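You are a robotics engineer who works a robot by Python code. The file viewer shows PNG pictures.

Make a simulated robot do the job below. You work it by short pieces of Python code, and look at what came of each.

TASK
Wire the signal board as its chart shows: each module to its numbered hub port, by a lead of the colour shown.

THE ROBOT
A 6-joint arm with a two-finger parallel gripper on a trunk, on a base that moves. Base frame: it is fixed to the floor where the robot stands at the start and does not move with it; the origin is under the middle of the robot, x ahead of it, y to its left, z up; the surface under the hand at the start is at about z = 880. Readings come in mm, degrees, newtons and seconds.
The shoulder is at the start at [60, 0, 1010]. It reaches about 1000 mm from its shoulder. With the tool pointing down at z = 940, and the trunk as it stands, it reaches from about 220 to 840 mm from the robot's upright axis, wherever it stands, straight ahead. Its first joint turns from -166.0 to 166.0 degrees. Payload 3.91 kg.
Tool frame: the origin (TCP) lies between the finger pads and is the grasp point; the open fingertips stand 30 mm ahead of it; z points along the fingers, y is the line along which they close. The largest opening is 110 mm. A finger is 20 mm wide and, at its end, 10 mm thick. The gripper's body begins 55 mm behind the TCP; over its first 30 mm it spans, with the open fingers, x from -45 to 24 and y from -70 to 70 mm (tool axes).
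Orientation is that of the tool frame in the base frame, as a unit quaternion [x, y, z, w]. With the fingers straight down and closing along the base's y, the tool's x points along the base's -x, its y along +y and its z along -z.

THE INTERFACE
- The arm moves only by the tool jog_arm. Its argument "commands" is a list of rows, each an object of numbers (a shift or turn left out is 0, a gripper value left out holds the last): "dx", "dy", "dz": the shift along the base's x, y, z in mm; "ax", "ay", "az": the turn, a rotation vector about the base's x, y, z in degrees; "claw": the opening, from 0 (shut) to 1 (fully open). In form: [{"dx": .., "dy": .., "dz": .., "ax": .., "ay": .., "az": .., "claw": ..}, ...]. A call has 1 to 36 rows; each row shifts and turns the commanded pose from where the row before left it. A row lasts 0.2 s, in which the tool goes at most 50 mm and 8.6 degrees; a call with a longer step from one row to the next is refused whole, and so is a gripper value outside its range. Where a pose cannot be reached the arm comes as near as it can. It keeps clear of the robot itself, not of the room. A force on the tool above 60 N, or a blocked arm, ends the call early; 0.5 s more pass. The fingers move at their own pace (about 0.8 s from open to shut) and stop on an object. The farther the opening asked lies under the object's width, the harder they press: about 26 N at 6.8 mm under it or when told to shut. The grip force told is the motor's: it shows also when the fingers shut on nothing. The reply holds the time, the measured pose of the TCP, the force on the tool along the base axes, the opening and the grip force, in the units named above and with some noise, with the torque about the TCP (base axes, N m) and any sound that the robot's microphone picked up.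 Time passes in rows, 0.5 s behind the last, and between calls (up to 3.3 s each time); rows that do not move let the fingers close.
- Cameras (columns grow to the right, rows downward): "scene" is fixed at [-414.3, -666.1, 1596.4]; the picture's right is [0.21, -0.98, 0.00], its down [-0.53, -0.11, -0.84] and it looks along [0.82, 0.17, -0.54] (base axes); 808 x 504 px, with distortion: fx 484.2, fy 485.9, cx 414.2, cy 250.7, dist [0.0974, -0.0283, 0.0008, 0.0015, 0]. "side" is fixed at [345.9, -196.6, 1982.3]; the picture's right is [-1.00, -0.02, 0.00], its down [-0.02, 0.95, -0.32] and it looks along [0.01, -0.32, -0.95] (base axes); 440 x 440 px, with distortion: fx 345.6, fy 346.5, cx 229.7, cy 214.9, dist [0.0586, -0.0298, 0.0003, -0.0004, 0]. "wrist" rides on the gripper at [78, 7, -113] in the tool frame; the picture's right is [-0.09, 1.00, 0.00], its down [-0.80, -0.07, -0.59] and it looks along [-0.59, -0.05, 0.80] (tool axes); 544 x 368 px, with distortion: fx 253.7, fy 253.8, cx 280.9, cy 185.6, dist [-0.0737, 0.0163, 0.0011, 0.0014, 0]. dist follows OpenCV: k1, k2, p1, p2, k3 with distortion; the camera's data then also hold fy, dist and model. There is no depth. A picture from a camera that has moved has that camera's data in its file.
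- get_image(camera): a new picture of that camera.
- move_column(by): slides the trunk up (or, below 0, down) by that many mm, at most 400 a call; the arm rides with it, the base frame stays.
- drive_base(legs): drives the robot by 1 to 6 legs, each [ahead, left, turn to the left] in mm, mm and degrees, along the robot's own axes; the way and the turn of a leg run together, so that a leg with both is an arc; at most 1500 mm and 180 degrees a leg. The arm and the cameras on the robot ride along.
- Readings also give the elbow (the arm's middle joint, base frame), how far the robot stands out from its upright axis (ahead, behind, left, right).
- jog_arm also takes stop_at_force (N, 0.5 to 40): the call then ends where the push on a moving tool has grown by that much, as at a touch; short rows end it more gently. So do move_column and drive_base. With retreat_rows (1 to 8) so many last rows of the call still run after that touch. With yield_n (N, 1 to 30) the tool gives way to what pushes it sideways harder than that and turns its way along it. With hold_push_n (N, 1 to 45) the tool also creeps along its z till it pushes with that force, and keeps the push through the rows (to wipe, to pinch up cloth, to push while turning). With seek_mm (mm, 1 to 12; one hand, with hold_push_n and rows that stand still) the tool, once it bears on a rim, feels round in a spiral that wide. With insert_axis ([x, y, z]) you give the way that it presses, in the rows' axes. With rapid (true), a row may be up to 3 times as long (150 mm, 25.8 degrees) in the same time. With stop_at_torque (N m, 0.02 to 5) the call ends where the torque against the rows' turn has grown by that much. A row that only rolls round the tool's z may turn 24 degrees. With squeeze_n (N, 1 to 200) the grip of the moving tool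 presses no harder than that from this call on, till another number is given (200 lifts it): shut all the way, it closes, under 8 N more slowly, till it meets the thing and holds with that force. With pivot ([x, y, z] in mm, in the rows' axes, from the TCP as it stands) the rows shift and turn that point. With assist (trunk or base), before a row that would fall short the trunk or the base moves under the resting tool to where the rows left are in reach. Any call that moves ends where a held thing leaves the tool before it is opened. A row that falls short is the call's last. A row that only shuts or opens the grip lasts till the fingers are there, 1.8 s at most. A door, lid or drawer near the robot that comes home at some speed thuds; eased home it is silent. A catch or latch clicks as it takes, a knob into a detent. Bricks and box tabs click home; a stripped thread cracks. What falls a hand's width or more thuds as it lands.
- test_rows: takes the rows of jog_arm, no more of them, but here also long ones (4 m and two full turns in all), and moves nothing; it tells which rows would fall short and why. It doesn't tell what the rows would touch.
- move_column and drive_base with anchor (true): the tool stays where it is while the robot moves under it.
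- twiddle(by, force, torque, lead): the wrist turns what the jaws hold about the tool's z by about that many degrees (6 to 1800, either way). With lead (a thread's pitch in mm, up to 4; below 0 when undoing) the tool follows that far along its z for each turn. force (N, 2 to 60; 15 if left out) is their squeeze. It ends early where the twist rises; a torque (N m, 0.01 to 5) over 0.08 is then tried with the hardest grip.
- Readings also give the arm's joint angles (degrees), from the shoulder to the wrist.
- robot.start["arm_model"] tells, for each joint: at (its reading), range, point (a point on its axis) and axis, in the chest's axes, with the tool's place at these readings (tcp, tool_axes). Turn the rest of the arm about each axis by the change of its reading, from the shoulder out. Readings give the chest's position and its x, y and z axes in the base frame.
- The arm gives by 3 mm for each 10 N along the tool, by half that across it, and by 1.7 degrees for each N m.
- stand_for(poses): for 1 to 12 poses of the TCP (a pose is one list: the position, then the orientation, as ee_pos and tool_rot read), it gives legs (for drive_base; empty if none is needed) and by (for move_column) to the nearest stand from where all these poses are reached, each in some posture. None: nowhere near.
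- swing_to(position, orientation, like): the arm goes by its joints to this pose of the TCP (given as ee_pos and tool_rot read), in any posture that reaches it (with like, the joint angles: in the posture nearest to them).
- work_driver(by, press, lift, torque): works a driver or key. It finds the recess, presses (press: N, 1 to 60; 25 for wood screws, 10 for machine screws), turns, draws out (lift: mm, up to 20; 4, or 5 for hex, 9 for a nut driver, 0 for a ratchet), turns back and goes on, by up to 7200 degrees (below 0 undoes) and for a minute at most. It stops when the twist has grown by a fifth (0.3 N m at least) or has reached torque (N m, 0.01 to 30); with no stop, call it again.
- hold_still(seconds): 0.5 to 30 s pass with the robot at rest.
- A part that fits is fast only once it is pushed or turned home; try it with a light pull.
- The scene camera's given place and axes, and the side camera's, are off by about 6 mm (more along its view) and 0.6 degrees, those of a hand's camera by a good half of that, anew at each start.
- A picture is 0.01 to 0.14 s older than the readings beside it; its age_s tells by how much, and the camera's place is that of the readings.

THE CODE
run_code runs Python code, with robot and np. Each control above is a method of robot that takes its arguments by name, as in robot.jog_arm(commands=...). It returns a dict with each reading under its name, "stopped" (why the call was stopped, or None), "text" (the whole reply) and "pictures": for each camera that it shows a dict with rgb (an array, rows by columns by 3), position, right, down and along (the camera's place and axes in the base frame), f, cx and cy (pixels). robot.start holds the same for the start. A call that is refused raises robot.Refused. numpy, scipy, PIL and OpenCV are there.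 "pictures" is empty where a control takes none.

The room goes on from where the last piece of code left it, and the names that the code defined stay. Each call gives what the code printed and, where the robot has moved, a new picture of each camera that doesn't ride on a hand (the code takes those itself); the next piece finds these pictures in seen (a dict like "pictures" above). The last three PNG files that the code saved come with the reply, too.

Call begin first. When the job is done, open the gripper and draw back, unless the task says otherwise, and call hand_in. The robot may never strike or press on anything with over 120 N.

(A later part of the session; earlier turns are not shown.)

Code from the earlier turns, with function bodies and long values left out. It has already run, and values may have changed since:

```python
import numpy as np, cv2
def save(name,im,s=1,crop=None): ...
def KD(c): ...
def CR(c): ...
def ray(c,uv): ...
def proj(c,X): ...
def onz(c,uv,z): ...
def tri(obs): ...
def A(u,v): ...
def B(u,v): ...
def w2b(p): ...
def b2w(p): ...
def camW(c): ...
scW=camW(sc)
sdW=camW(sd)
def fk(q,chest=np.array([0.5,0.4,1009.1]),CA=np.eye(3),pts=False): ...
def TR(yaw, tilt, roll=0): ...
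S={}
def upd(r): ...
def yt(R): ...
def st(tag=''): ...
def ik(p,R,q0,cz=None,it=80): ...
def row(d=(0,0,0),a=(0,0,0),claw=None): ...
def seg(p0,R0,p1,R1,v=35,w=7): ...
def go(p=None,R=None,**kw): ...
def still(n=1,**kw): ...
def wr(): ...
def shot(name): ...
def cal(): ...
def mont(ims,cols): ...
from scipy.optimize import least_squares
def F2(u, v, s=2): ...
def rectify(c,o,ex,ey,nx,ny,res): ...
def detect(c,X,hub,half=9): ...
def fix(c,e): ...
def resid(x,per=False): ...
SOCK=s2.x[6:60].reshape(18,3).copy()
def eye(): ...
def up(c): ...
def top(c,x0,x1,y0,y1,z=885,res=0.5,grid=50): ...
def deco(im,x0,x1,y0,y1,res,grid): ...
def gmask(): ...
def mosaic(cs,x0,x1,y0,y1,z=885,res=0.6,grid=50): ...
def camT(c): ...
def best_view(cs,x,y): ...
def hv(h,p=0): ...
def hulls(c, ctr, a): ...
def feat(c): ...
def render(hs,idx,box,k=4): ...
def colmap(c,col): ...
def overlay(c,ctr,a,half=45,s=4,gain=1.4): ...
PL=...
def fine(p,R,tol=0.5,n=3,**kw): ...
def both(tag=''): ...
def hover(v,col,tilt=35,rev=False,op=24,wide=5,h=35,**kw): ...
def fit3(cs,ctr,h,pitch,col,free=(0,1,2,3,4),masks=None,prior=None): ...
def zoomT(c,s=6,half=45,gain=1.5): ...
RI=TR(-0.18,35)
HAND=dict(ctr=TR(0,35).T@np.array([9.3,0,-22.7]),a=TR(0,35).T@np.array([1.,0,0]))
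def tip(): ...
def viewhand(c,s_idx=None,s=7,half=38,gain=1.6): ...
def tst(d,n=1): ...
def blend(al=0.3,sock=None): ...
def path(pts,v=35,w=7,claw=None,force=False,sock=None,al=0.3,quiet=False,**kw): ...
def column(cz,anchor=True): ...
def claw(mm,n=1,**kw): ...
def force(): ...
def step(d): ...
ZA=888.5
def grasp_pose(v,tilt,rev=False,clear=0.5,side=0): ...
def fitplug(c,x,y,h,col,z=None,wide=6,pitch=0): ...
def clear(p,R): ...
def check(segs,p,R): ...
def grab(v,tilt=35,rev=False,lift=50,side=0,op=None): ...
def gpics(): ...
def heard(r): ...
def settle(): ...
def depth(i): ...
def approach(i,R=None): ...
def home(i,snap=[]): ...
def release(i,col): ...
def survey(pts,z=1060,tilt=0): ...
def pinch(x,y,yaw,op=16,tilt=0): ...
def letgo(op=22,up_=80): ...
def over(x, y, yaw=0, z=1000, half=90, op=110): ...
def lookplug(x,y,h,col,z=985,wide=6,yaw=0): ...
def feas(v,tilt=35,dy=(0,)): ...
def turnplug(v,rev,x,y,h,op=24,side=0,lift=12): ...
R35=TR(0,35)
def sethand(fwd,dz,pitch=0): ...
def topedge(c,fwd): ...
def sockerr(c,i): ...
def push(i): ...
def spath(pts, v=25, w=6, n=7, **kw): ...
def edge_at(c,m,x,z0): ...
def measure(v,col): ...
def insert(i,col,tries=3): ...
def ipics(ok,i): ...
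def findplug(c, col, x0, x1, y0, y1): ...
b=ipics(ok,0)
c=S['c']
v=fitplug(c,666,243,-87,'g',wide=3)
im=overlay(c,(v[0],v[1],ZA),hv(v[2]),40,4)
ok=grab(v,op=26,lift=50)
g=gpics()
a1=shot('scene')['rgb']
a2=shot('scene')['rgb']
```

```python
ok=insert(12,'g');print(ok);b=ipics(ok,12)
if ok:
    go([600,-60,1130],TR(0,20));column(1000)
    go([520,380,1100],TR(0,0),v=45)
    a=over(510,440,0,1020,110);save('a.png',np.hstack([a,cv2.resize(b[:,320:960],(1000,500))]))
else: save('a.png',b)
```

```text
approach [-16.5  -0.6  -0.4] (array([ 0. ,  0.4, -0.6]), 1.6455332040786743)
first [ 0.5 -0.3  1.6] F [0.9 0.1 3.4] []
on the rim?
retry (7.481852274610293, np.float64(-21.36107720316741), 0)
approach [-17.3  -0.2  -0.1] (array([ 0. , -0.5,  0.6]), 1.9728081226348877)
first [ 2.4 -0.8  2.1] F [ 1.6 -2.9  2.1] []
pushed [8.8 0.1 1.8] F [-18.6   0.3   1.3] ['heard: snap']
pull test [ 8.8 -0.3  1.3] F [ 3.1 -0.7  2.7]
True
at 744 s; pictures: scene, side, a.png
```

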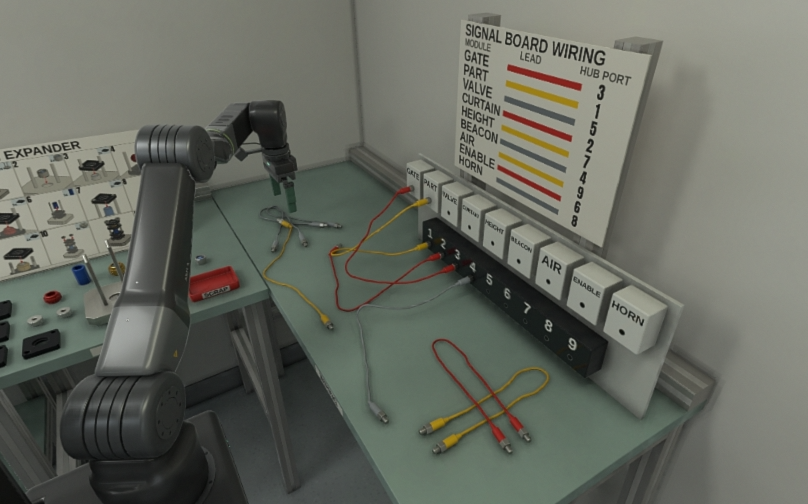

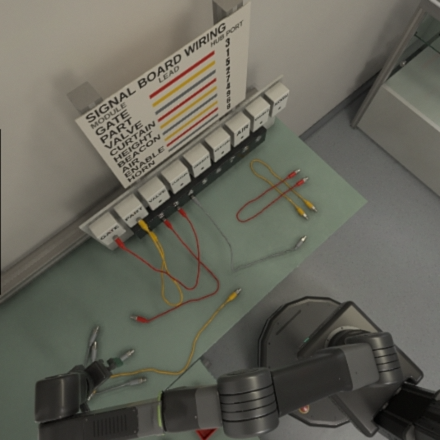

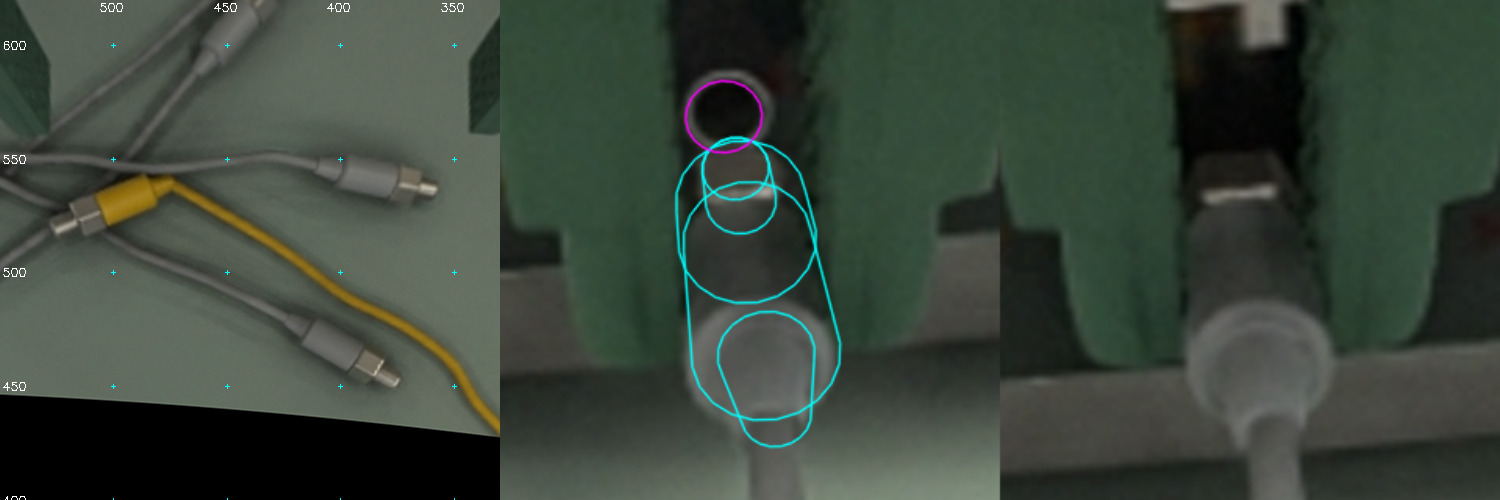

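```python
_measure0=measure
def measure(v,col):
    _measure0(v,col);f,dz,pt=HAND['fd'];sethand(f+0.9,dz-0.38-(0.7 if col=='g' else 0.3))
def push(i):
    tg=S['tg']
    r=go(tg+[9,0,0],None,v=2,stop_at_force=6,quiet=True);snap=heard(r);settle()
    d=depth(i);S['d1']=d;print('first',d,'F',S['F'],snap)
    if d[0]<1.8: print('on the rim?');return False
    return home(i,snap)
v=fitplug(S['c'],542,388,-102,'g',wide=3);print(v);im=overlay(S['c'],(v[0],v[1],ZA),hv(v[2]),40,4);feas(v,dy=(0,6))
PL['G2a']=fitplug(S['c'],469,403,-122,'g',wide=3);print(PL['G2a'])
save('a.png',im)
```

```text
[ 543.   390.6 -101.8]
0 950 [-58.  83.  -1. -15. 131. 154.] 9.4
0 1100 [-58.  94.  -4. -13. 122. 156.] 0.0
6 950 [-58.  89. -15. -21. 136. 144.] 8.9
6 1100 [-58.  91.   5. -16. 116. 152.] 0.0
[ 468.8  403.9 -119.8]
at 744 s; pictures: a.png
```

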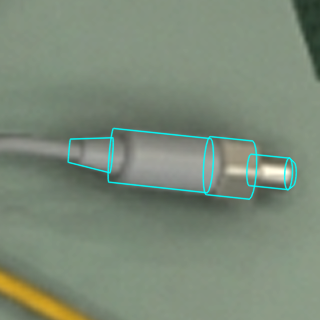

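```python
turnplug(v,True,510,300,-70,lift=20)
go([510,300,1010],TR(20,0),v=45,w=8)
v,im=lookplug(510,300,-70,'g',wide=6);feas(v)
a=top(S['c'],440,600,220,380,ZA,0.4,20)
save('a.png',np.hstack([a,im]))
```

```text
down [ 0.7  0.5 -0.7] touch
shut t=752 p [543.7 390.2 911.3] ytb [78.3  0.1  0.2] F [0.3 0.  0.4] gap 12.6 grip 26.4 q [-54.  59.  46.   0.  74. -24.] cz 999.9 
plug [ 515.7  320.7 -103.4]
0 950 [-56.  66.  33. -12. 114. 158.] 0.0
0 1100 [-56.  76.  37. -11. 100. 161.] 0.0
at 763 s; pictures: scene, side, a.png
```

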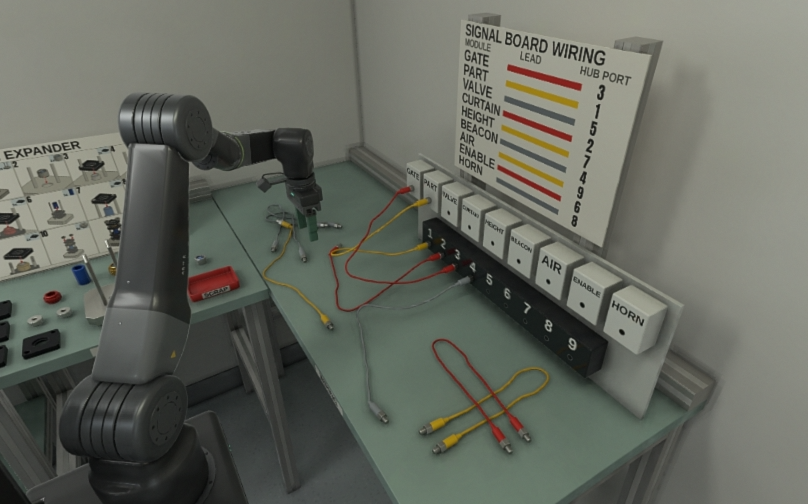

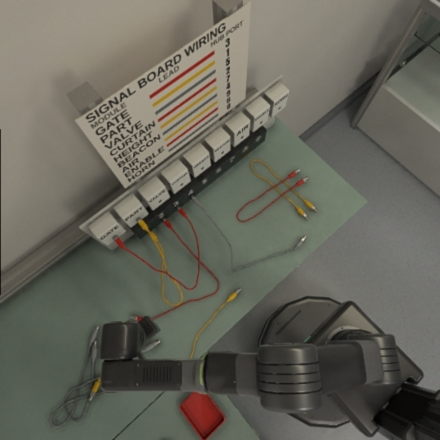

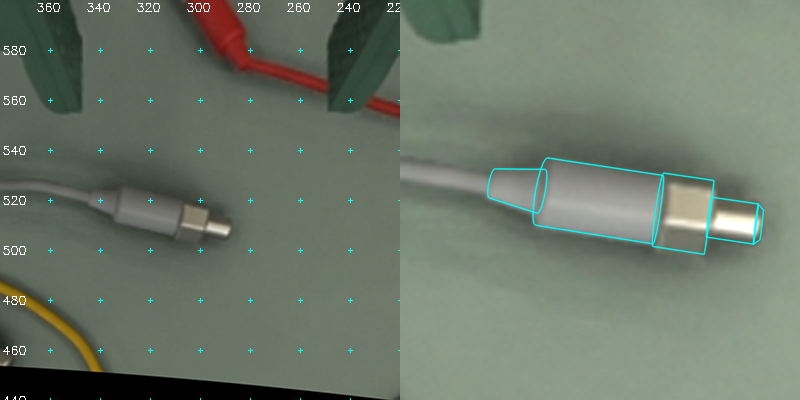

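```python
column(1115)
go([516,325,975],TR(-60,10),w=8)
ok=grab(v,op=26,lift=30);measure(v,'g');g=gpics()
path([([530,380,1040],TR(-60,35)),([560,420,1200],TR(-15,42))],v=18,w=5);a1=shot('scene')['rgb']
spath([([600,430,1370],TR(10,48)),([610,400,1490],TR(20,52))],v=16,w=5);a2=shot('scene')['rgb']
save('a.png',np.hstack([cv2.resize(a[120:340,220:400],None,fx=2.4,fy=2.4) for a in (a1,a2)]));save('b.png',g[:,320:])
```

```text
down [1.1 0.7 0. ] touch
shut t=775 p [518.7 331.2 911.8] ytb [-103.4   35.2    0.1] F [0.  0.8 0.3] gap 12.4 grip 25.9 q [-56.  77.  37. -12.  99. 162.] cz 1114.2 
in hand fwd 10.9 dz -23.9 -23.925 None heights -23.3
at 787 s; pictures: scene, side, a.png, b.png
```

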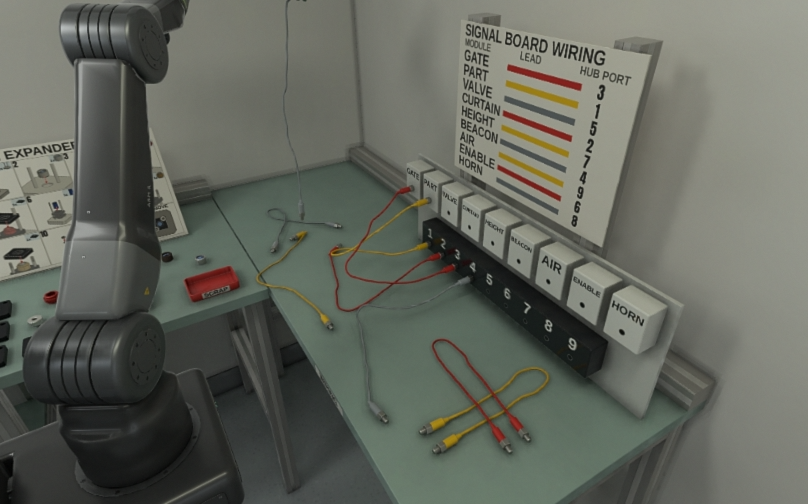

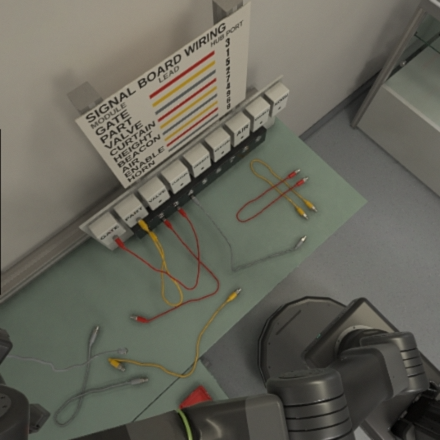

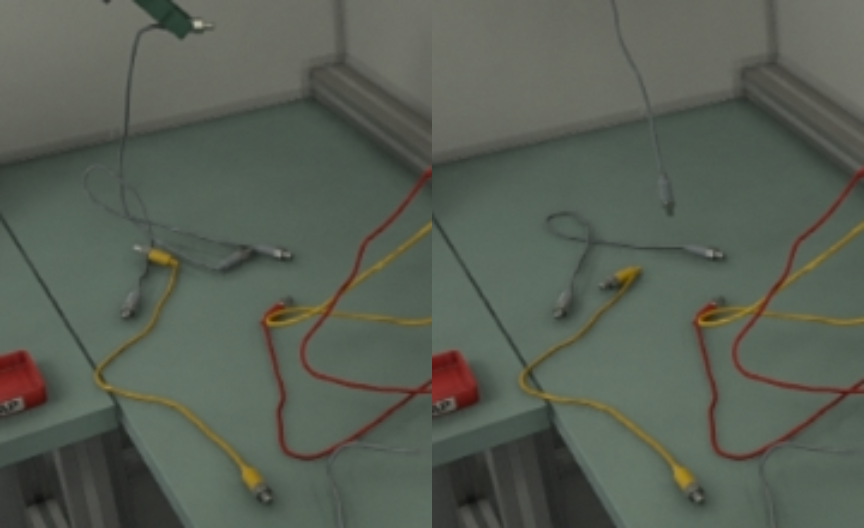

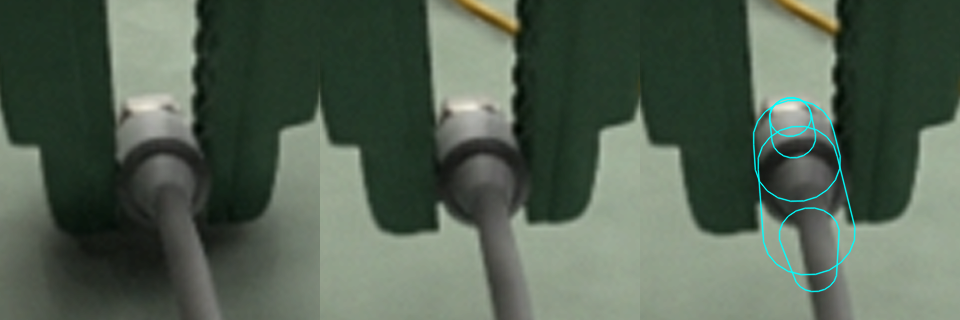

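```python
def zpx(X,s=4,half=40):
    cT=camT(S['c']);u0=proj(cT,(0,0,24));return half*s+s*(u0-proj(cT,X))
def marks(f,dz,pt):
    ctr=np.array([f,0,dz]);a=hv(0,pt);n=hv(0,pt+90)
    return np.array([zpx(R35.T@(ctr+12.3*a+6.15*n))[1],zpx(R35.T@(ctr-11.8*a))[1]])
print('ref',marks(9.4,-23.2,0))
def solvehand(yb,yr,f):
    off=marks(9.4,-23.2,0)-np.array([124,227.])
    s=least_squares(lambda x:marks(f,*x)-off-[yb,yr],[-22,0]);return (f,*s.x)
print(solvehand(112,180.5,11.5),solvehand(112,180.5,13.5))
spath([([520,310,1500],TR(10,48)),([520,50,1500],TR(0,45)),([590,-270,1490],TR(0,45))],v=28);upd(robot.hold_still(seconds=1))
path([([590,-270,1420],TR(0,45)),([580,-240,1350],TR(0,45)),([560,-120,1220],TR(0,45))],v=14);column(860)
path([([590,-110,1110],TR(0,46)),([660,-120,1010],TR(0,47))],v=14);column(800);st()
sethand(*solvehand(112,180.5,12))
s=shot('scene');u,v_=proj(s,S['p']).astype(int)
save('a.png',np.hstack([viewhand(S['c'],None,6,40),cv2.resize(s['rgb'][v_-35:v_+45,u-40:u+40],(480,480),interpolation=cv2.INTER_CUBIC)]))
```

```text
ref [125.7 228.5]
(11.5, np.float64(-19.422753443025744), np.float64(-12.952311150617838)) (13.5, np.float64(-20.3311302110519), np.float64(-12.579247630603577))
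 t=817 p [ 658.9 -119.7 1008.7] ytb [-0.1 47.  -0.1] F [ 0.4 -0.1 -0.2] gap 12.4 grip 26.1 q [ -9.  14.  83. -12.  37.  16.] cz 800.8
at 817 s; pictures: scene, side, a.png
```

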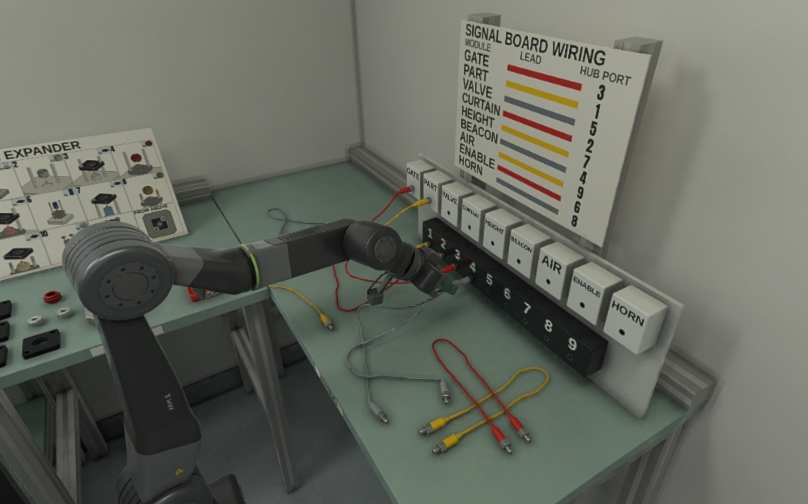

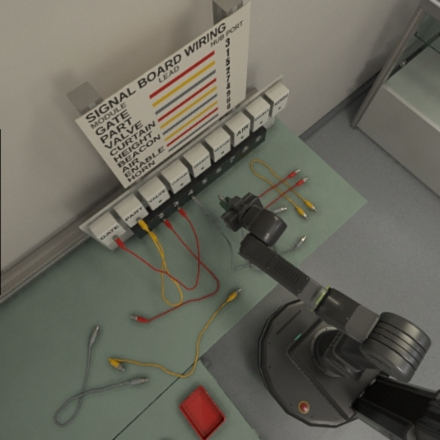

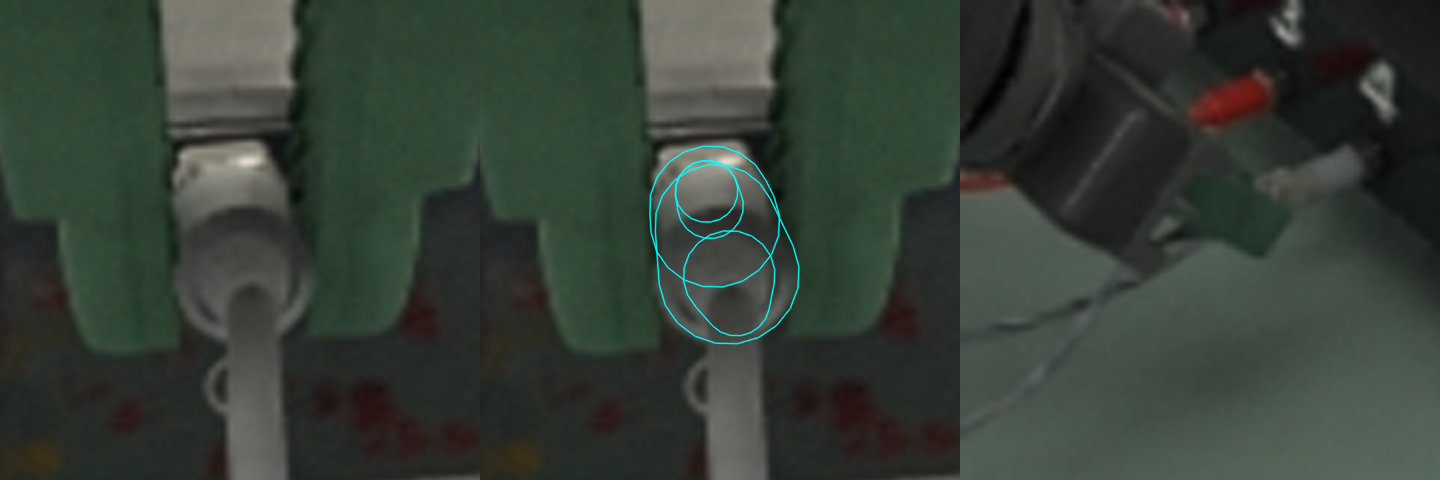

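```python
def approach(i):
    pt=HAND['fd'][2];R=TR(-0.18,35-pt)
    tg=SOCK[i]-R@(HAND['ctr']+34*HAND['a']);S['tg']=tg
    xs=(-28,-25,-22,-19,-17) if pt>-5 else (-44,-41,-38,-35,-32)
    go(tg+[xs[0]-15,0,0],R,v=15,w=5)
    for x in xs: go(tg+[x,0,0],R,sock=i,al=0.4,v=10)
    S['app']=viewhand(S['c'],i,4,40)
    print('approach',S['m']-tg,S['so'])
    if pt<=-5: go(tg+[-15,0,0],R,v=10,al=0.15)
ok=insert(13,'g');print(ok);save('a.png',ipics(ok,13))
```

```text
approach [-33.1  -0.   -0.8] (array([0. , 0.5, 1. ]), 1.5680811405181885)
first [5.7 0.9 0. ] F [ 0.1 -2.  -1. ] []
pushed [11.1 -0.3 -0.4] F [-16.7  -0.6  -1.8] ['heard: snap']
pull test [11.  -0.4 -0.1] F [ 3.5 -1.6 -0.8]
True
at 836 s; pictures: scene, side, a.png
```

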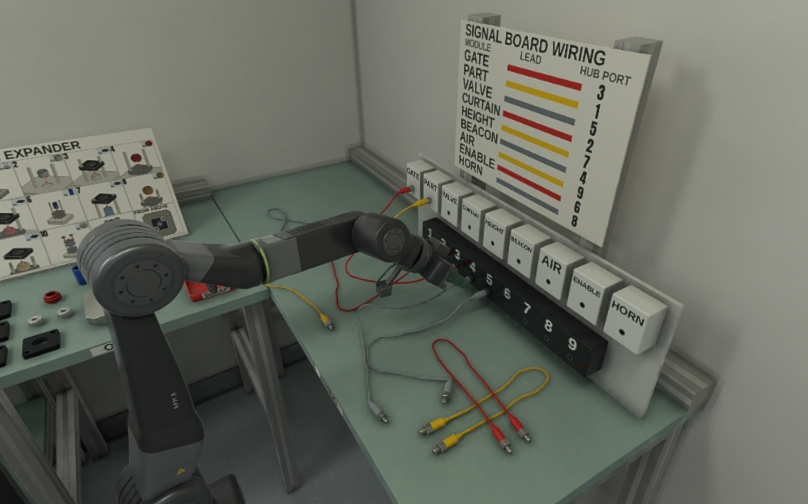

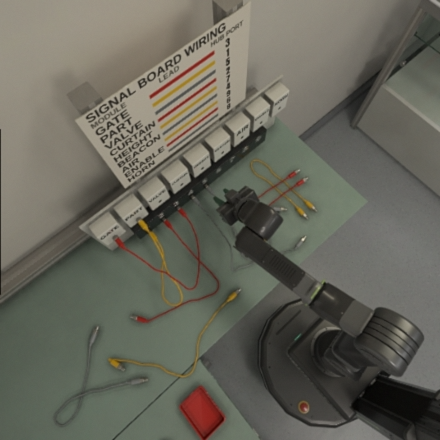

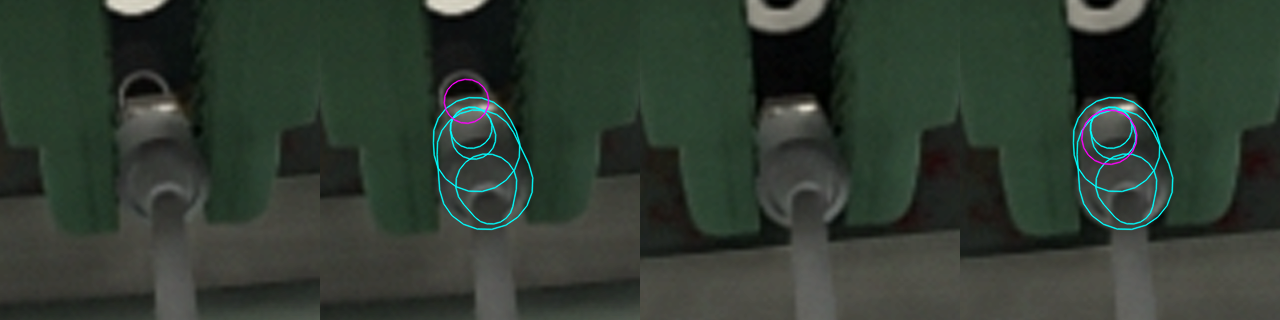

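```python
go([580,-110,1120],TR(0,25),v=30);column(1000)
go([560,290,1120],TR(20,10),v=45)
go([600,310,990],TR(25,0),claw=0.6,v=30);c=S['c']
v=fitplug(c,595,293,30,'r',wide=4);print(v);feas(v)
save('a.png',np.hstack([top(c,500,660,200,360,ZA,0.4,20),overlay(c,(v[0],v[1],ZA),hv(v[2]),50,4)]))
```

```text
[591.1 292.1  32.4]
0 950 [-48.  40.  86. -25.  21.  37.] 0.0
0 1100 [ -36.   56.   92. -133.    4.  137.] 0.0
at 846 s; pictures: scene, side, a.png
```

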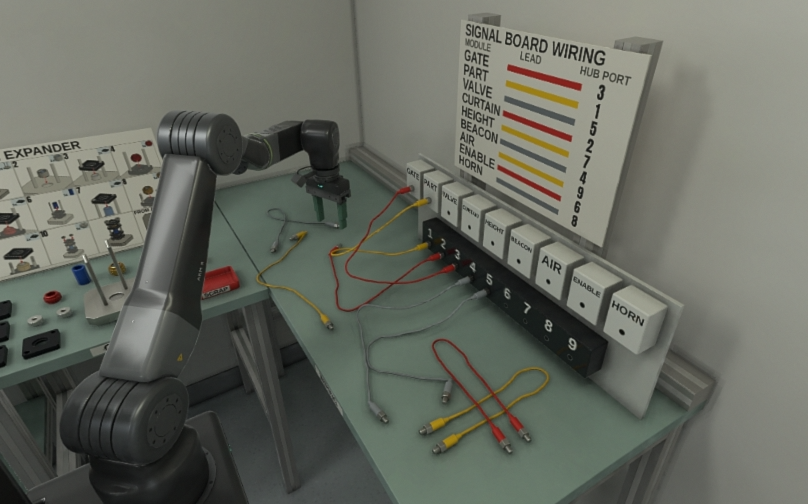

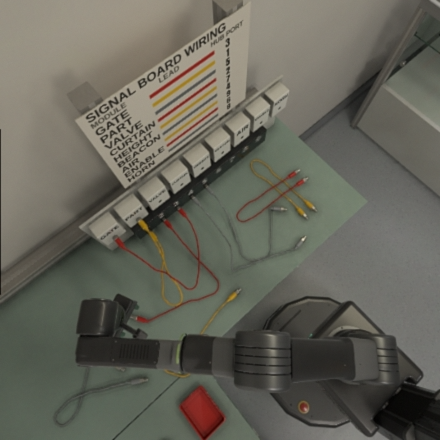

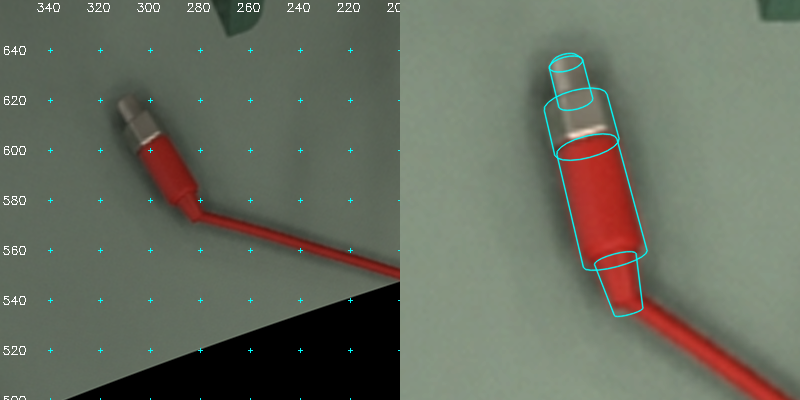

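```python
column(870)
ok=grab(v,op=26,lift=30);measure(v,'r');g=gpics()
path([([490,250,1010],TR(25,35)),([460,100,1060],TR(10,35)),([510,-40,1100],TR(0,35)),([640,-44,1105],RI)],v=18,w=5);st()
save('a.png',g[:,320:])
```

```text
down [0.2 1.  0.1] touch
shut t=856 p [581.5 285.6 909.8] ytb [32.5 35.3  0.1] F [0.1 0.5 0.5] gap 12.3 grip 25.9 q [-48.  34.  80. -17.  32.  28.] cz 870.7 
in hand fwd 10.4 dz -21.7 -21.425 -21.775 heights -21.3
 t=864 p [ 639.4  -42.7 1105.1] ytb [ 0.1 34.8  0. ] F [-0.1  0.5 -1.2] gap 12.3 grip 25.9 q [-19.  16.  72. -12.  59.  22.] cz 871.5
at 864 s; pictures: scene, side, a.png
```

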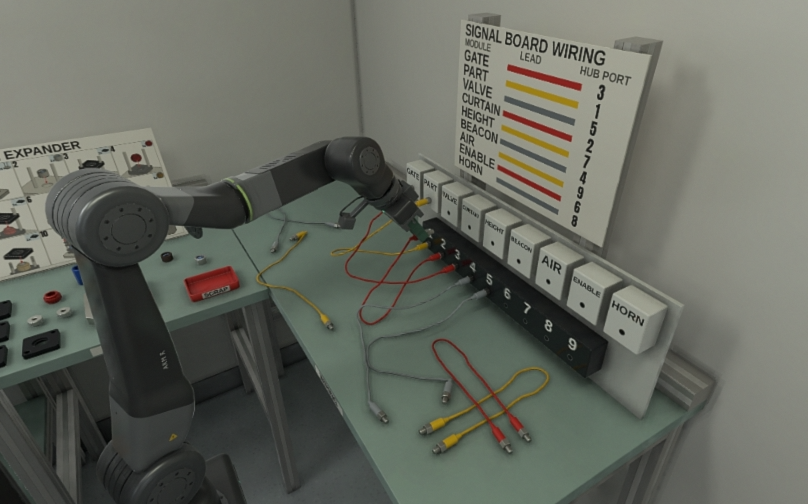

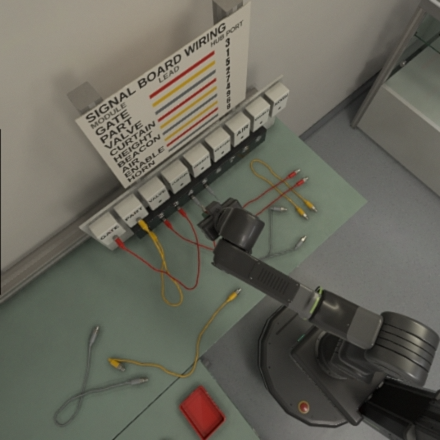

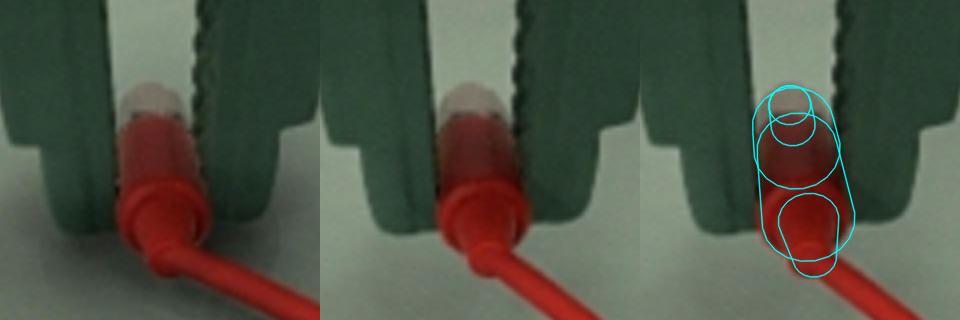

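```python
ok=insert(3,'r');print(ok);b=ipics(ok,3)
if ok:
    go([580,-200,1150],TR(0,20));column(950)
    V=survey([(600,-280),(480,-260),(480,-90)],z=1040)
    save('a.png',mosaic(V,390,720,-440,40,res=0.55))
save('b.png',b[:,320:960])
```

```text
approach [-18.   -0.    0.9] (array([ 0. ,  1.6, -0.3]), 1.2977919578552246)
first [5.4 0.1 0.4] F [-0.9 -1.1 -0.8] []
pushed [10.9 -0.5  0.2] F [-21.8  -2.   -4.1] ['heard: snap']
pull test [10.8 -0.6  1.3] F [ 7.  -1.6 -2.5]
True
at 893 s; pictures: scene, side, a.png, b.png
```

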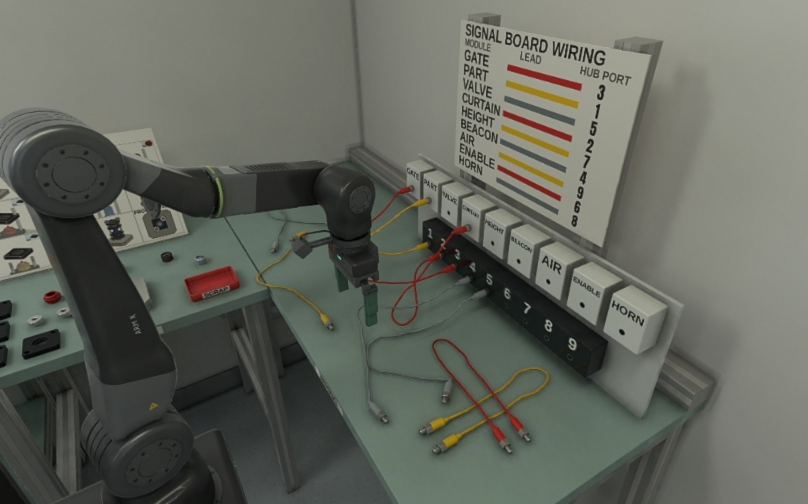

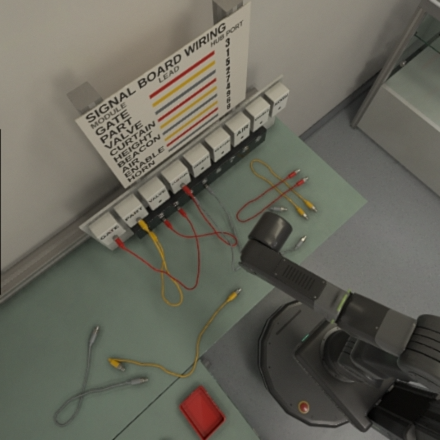

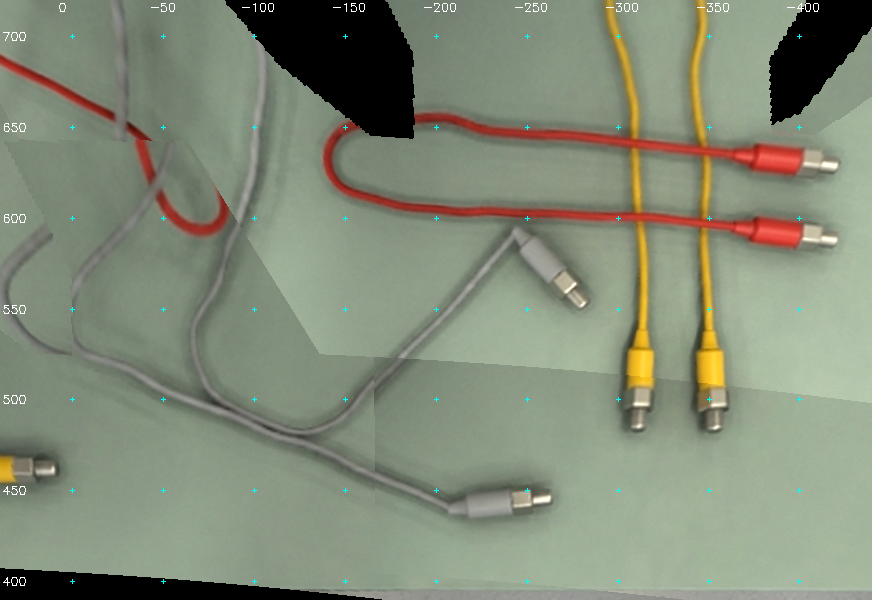

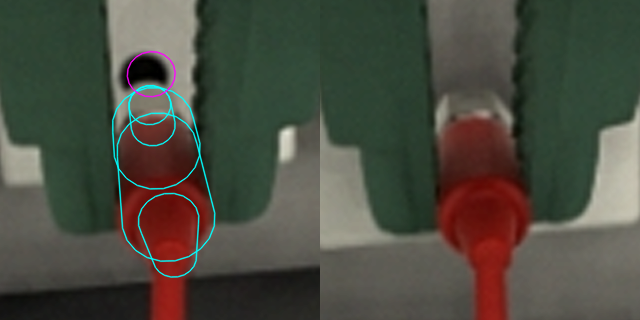

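```python
go([520,-240,1060],TR(0,0),v=40)
v,im=lookplug(575,-258,-137,'g',wide=3);feas(v)
column(1000)
go([575,-258,1010],TR(-70,15),w=8)
ok=grab(v,op=26,lift=40);measure(v,'g');g=gpics()
save('a.png',np.hstack([g[:,320:],cv2.resize(im,(320,320))]))
```

```text
plug [ 577.  -259.6 -136.5]
0 950 [ -1.  46.  75. -23.  87. 145.] 0.0
0 1100 [ -1.  60.  78. -24.  71. 151.] 0.0
down [-1.2  1.2 -0.5] touch
shut t=907 p [ 583.6 -251.8  911. ] ytb [-136.4   34.8   -0.3] F [0.7 0.4 0.8] gap 12.5 grip 26.3 q [ -1.  50.  77. -23.  81. 147.] cz 1002.7 
Traceback (most recent call last):
  File "code68", line 6, in <module>
    ok=grab(v,op=26,lift=40);measure(v,'g');g=gpics()
                             ~~~~~~~^^^^^^^
  File "code60", line 4, in measure
    _measure0(v,col);f,dz,pt=HAND['fd'];sethand(f+0.9,dz-0.38-(0.7 if col=='g' else 0.3))
    ~~~~~~~~~^^^^^^^
  File "code52", line 12, in measure
    dz1=topedge(c,fwd)-4.3;dz=dz1;dz2=None
        ~~~~~~~~~~~~~~^~~~
TypeError: unsupported operand type(s) for -: 'NoneType' and 'float'
at 909 s; pictures: scene, side
```

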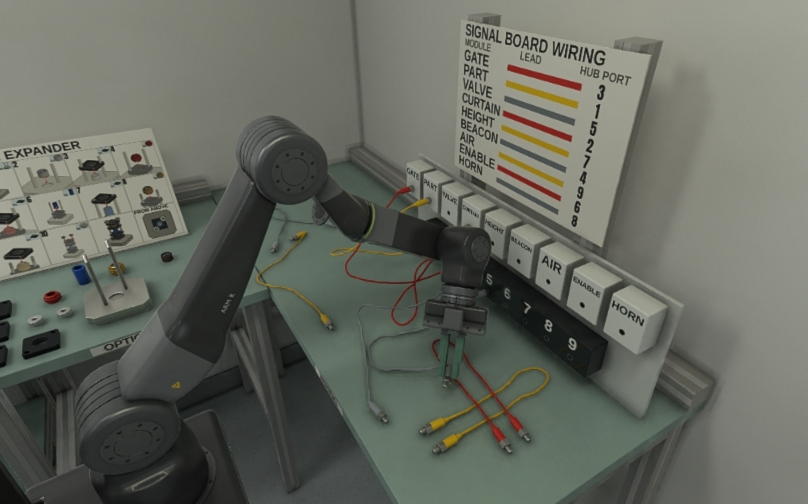

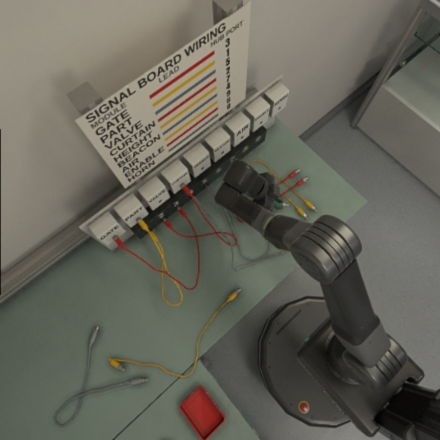

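```python
fw=float((v[:2]-0.5*(S['post']['p']+S['pre']['p'])[:2])@hv(v[2])[:2]);print(fw)
sethand(fw+0.9,-23);g=gpics()
path([([540,-200,1060],TR(-80,35)),([490,-80,1110],TR(-25,35))],v=18,w=6);column(880)
path([([520,33,1130],TR(0,35)),([670,33,1100],RI)],v=15,w=6);st()
save('a.png',np.hstack([g[:,320:640],viewhand(S['c'],None,4,40)]))
```

```text
10.076231247022164
 t=921 p [ 671.8   36.1 1099.5] ytb [-0.2 35.1  0.1] F [-0.2  0.1 -0.6] gap 12.5 grip 25.4 q [-26.  23.  67. -17.  59.  32.] cz 881.1
at 921 s; pictures: scene, side, a.png
```

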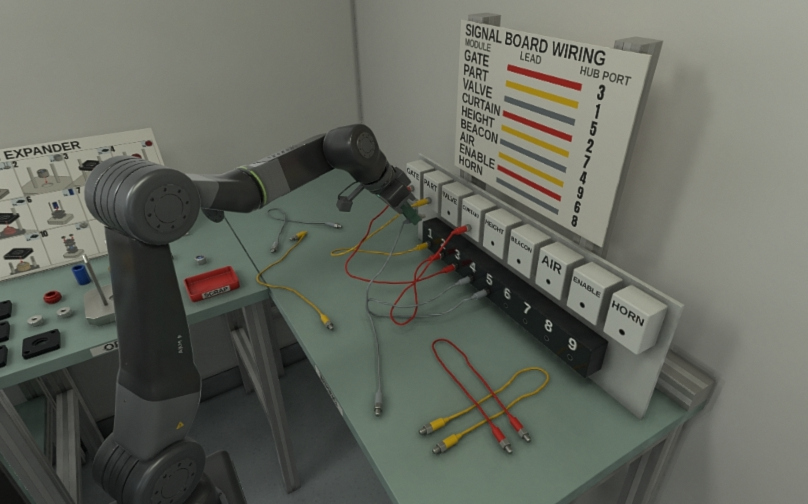

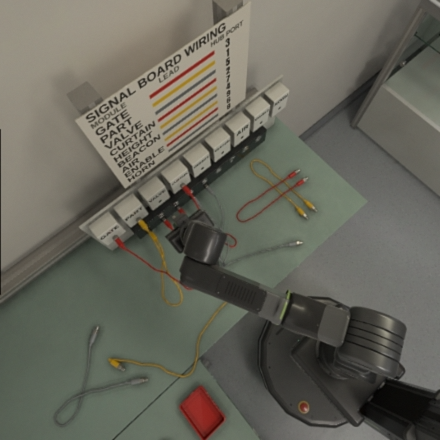

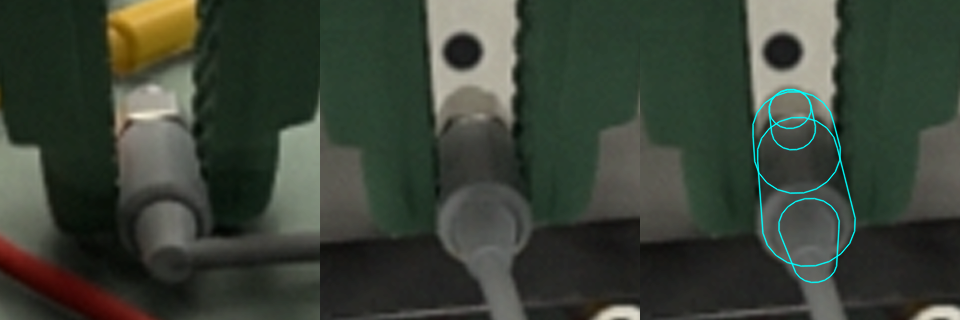

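```python
h=solvehand(119,223,11);print(h);sethand(*h)
ok=insert(2,'g');print(ok);b=ipics(ok,2)
if ok:
    go([560,-100,1160],TR(0,20));column(950)
    V=survey([(600,-280),(460,-240),(470,-60)],z=1070)
    save('a.png',mosaic(V,380,720,-440,60,res=0.55))
save('b.png',b[:,320:960])
```

```text
(11, np.float64(-23.16696404864429), np.float64(1.1937449322921023))
approach [-16.5   0.4   0.5] (array([ 0. ,  1.4, -0.4]), 1.4332131147384644)
first [5.9 0.4 0.2] F [-0.7  2.2  2.2] []
pushed [11.  -0.4  0.8] F [-19.7   2.4  -1.3] ['heard: snap']
pull test [11.8  0.5 -0. ] F [5.4 0.9 0.6]
True
at 950 s; pictures: scene, side, a.png, b.png
```

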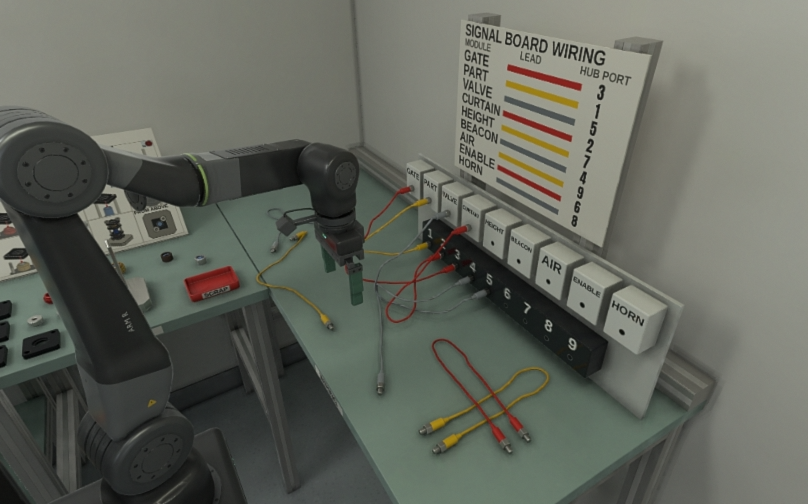

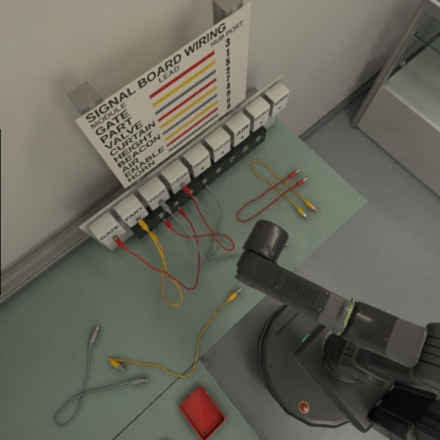

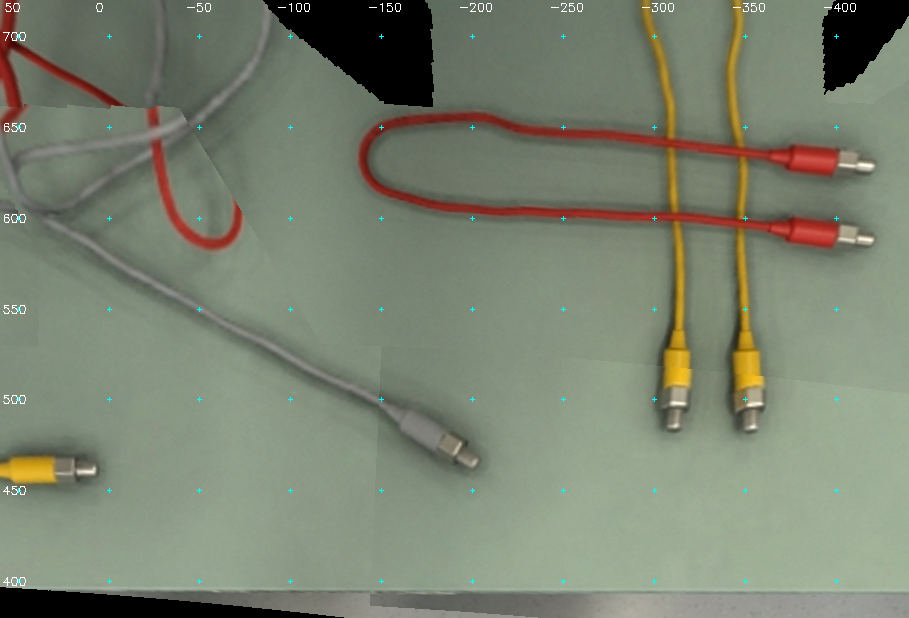

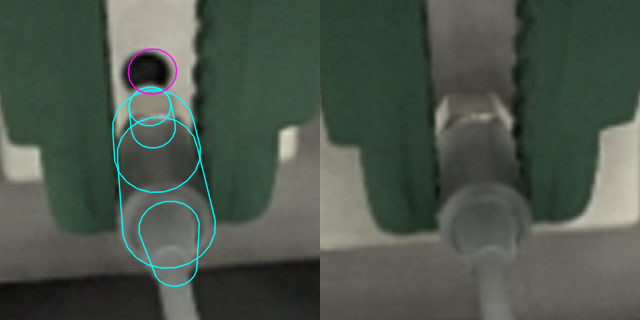

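```python
def topedge(c,fwd):
    cT=camT(c);fg=feat(c)[0];d=dict(cT);d['rgb']=fg
    o=R35.T@np.array([fwd+33,0,-19.]);im=rectify(d,o,R35.T@[0,-1,0],R35.T@[0,0,-1],17,161,0.125)
    pr=im.mean(1);z=-19-(np.arange(161)-80)*0.125
    k=np.where(pr<0.5)[0];k=k[k<130]
    return z[k.max()] if len(k) else -18.
go([560,-330,1090],TR(0,0),v=45)
v,im=lookplug(632,-384,-96,'r',wide=3);feas(v)
column(1000);go([630,-380,1010],TR(-60,15),w=8)
ok=grab(v,op=26,lift=40);measure(v,'r');g=gpics()
path([([610,-330,1120],TR(-40,35))],v=20);column(1115,anchor=False)
spath([([630,-340,1380],TR(0,40)),([640,-370,1490],TR(0,42))],v=15);upd(robot.hold_still(seconds=1));st()
save('a.png',g[:,320:])
```

```text
plug [ 631.4 -384.3  -96.2]
0 950 [  9.  45.  79. -41.  61. 110.] 0.0
0 1100 [ 10.  59.  83. -50.  48. 125.] 0.0
down [ 2.2  1.1 -0.1] touch
shut t=963 p [ 634.6 -373.3  910.3] ytb [-96.2  35.    0. ] F [0.2 0.2 0. ] gap 12.5 grip 26.5 q [  9.  49.  81. -43.  57. 114.] cz 995.8 
in hand fwd 11.3 dz -22.2 -22.55 -22.025 heights -21.8
 t=977 p [ 640.5 -367.7 1489. ] ytb [ 0.4 41.6  0.1] F [0.1 0.  0.3] gap 12.5 grip 26.6 q [ 24.  23.  38.  16.  80. -21.] cz 1114.5
at 978 s; pictures: scene, side, a.png
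```

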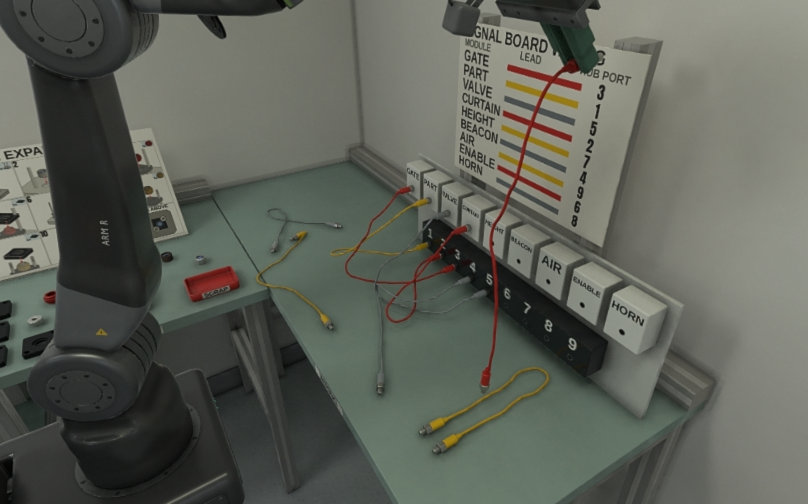

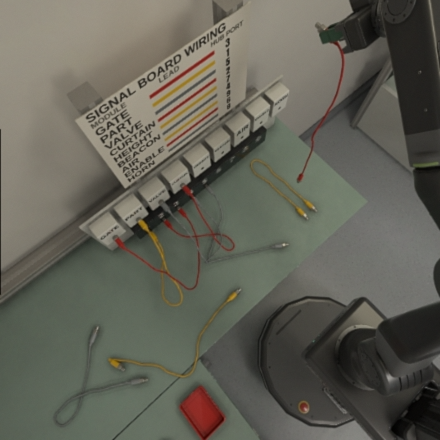

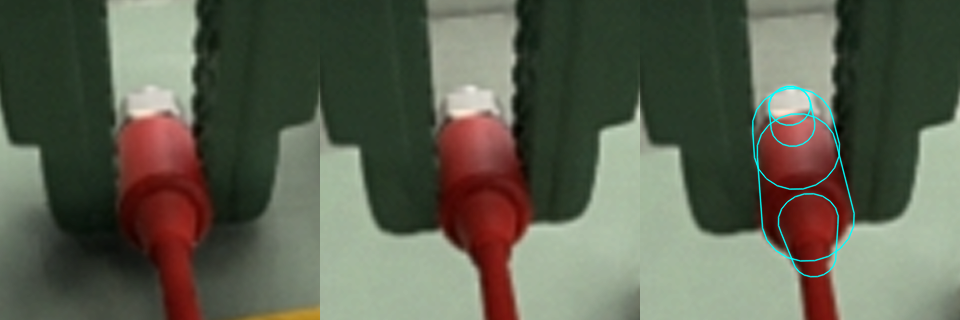

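```python
h=solvehand(115,213,12);print(h);sethand(*h)
print('hanging plug',tri([(scW,(485,380)),(sdW,(301,178))]))
spath([([520,-440,1490],TR(0,42))],v=12);upd(robot.hold_still(seconds=2))
spath([([515,-440,1405],TR(0,42))],v=12);a1=shot('scene')['rgb']
path([([505,-390,1340],TR(0,42)),([500,-260,1210],TR(0,38))],v=14);column(900);a2=shot('scene')['rgb']
path([([560,-225,1110],TR(0,36)),([650,-185,1010],RI)],v=14);column(830);st()
save('a.png',np.hstack([a[280:504,330:600] for a in (a1,a2,shot('scene')['rgb'])]),1.7)
```

```text
(12, np.float64(-22.480450343807746), np.float64(-1.0070856186952188))
hanging plug (array([ 576.2, -351. , 1006. ]), [np.float64(2.433405419127921), np.float64(1.2480739721167557)])
 t=1009 p [ 650.5 -183.7 1010.3] ytb [-0.2 35.1 -0. ] F [-0.1 -0.4 -0.6] gap 12.4 grip 26.3 q [-0. 17. 77. -1. 51.  1.] cz 828.5
at 1010 s; pictures: scene, side, a.png
```

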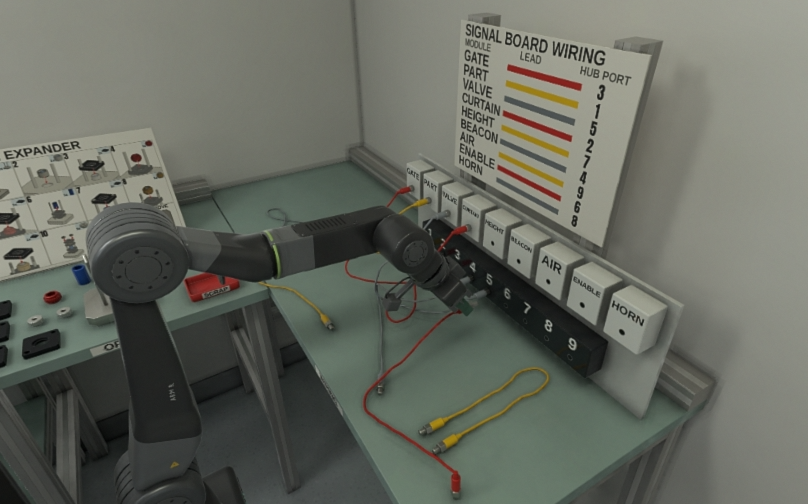

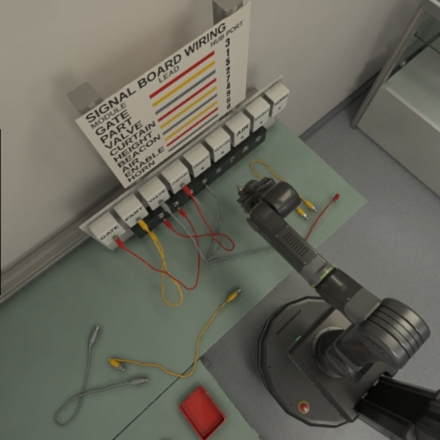

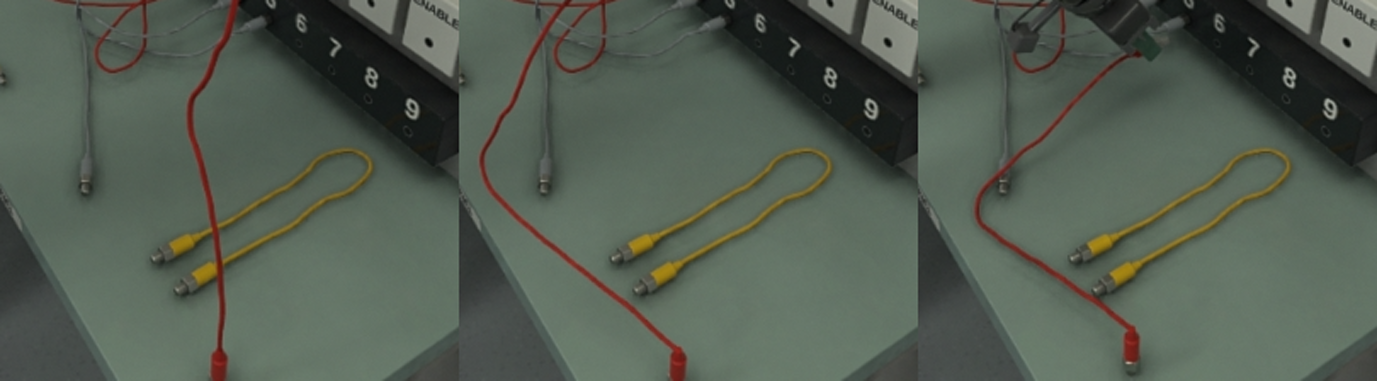

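```python
ok=insert(14,'r');print(ok);b=ipics(ok,14)
if ok:
    go([600,-280,1080],TR(0,20));column(950)
    V=survey([(620,-330),(460,-380),(460,-200)],z=1050)
    save('a.png',mosaic(V,380,790,-520,-60,res=0.6))
save('b.png',b[:,320:960])
```

```text
approach [-18.5  -0.5   0.2] (array([ 0. , -1.4, -0.2]), 1.6974760293960571)
first [ 5.7 -0.2 -0.5] F [0.9 0.8 1.9] []
pushed [10.9 -0.5  0.1] F [-17.    1.   -0.7] ['heard: snap']
pull test [11.5 -0.   1. ] F [ 3.5 -0.1  2.2]
True
at 1043 s; pictures: scene, side, a.png, b.png
```

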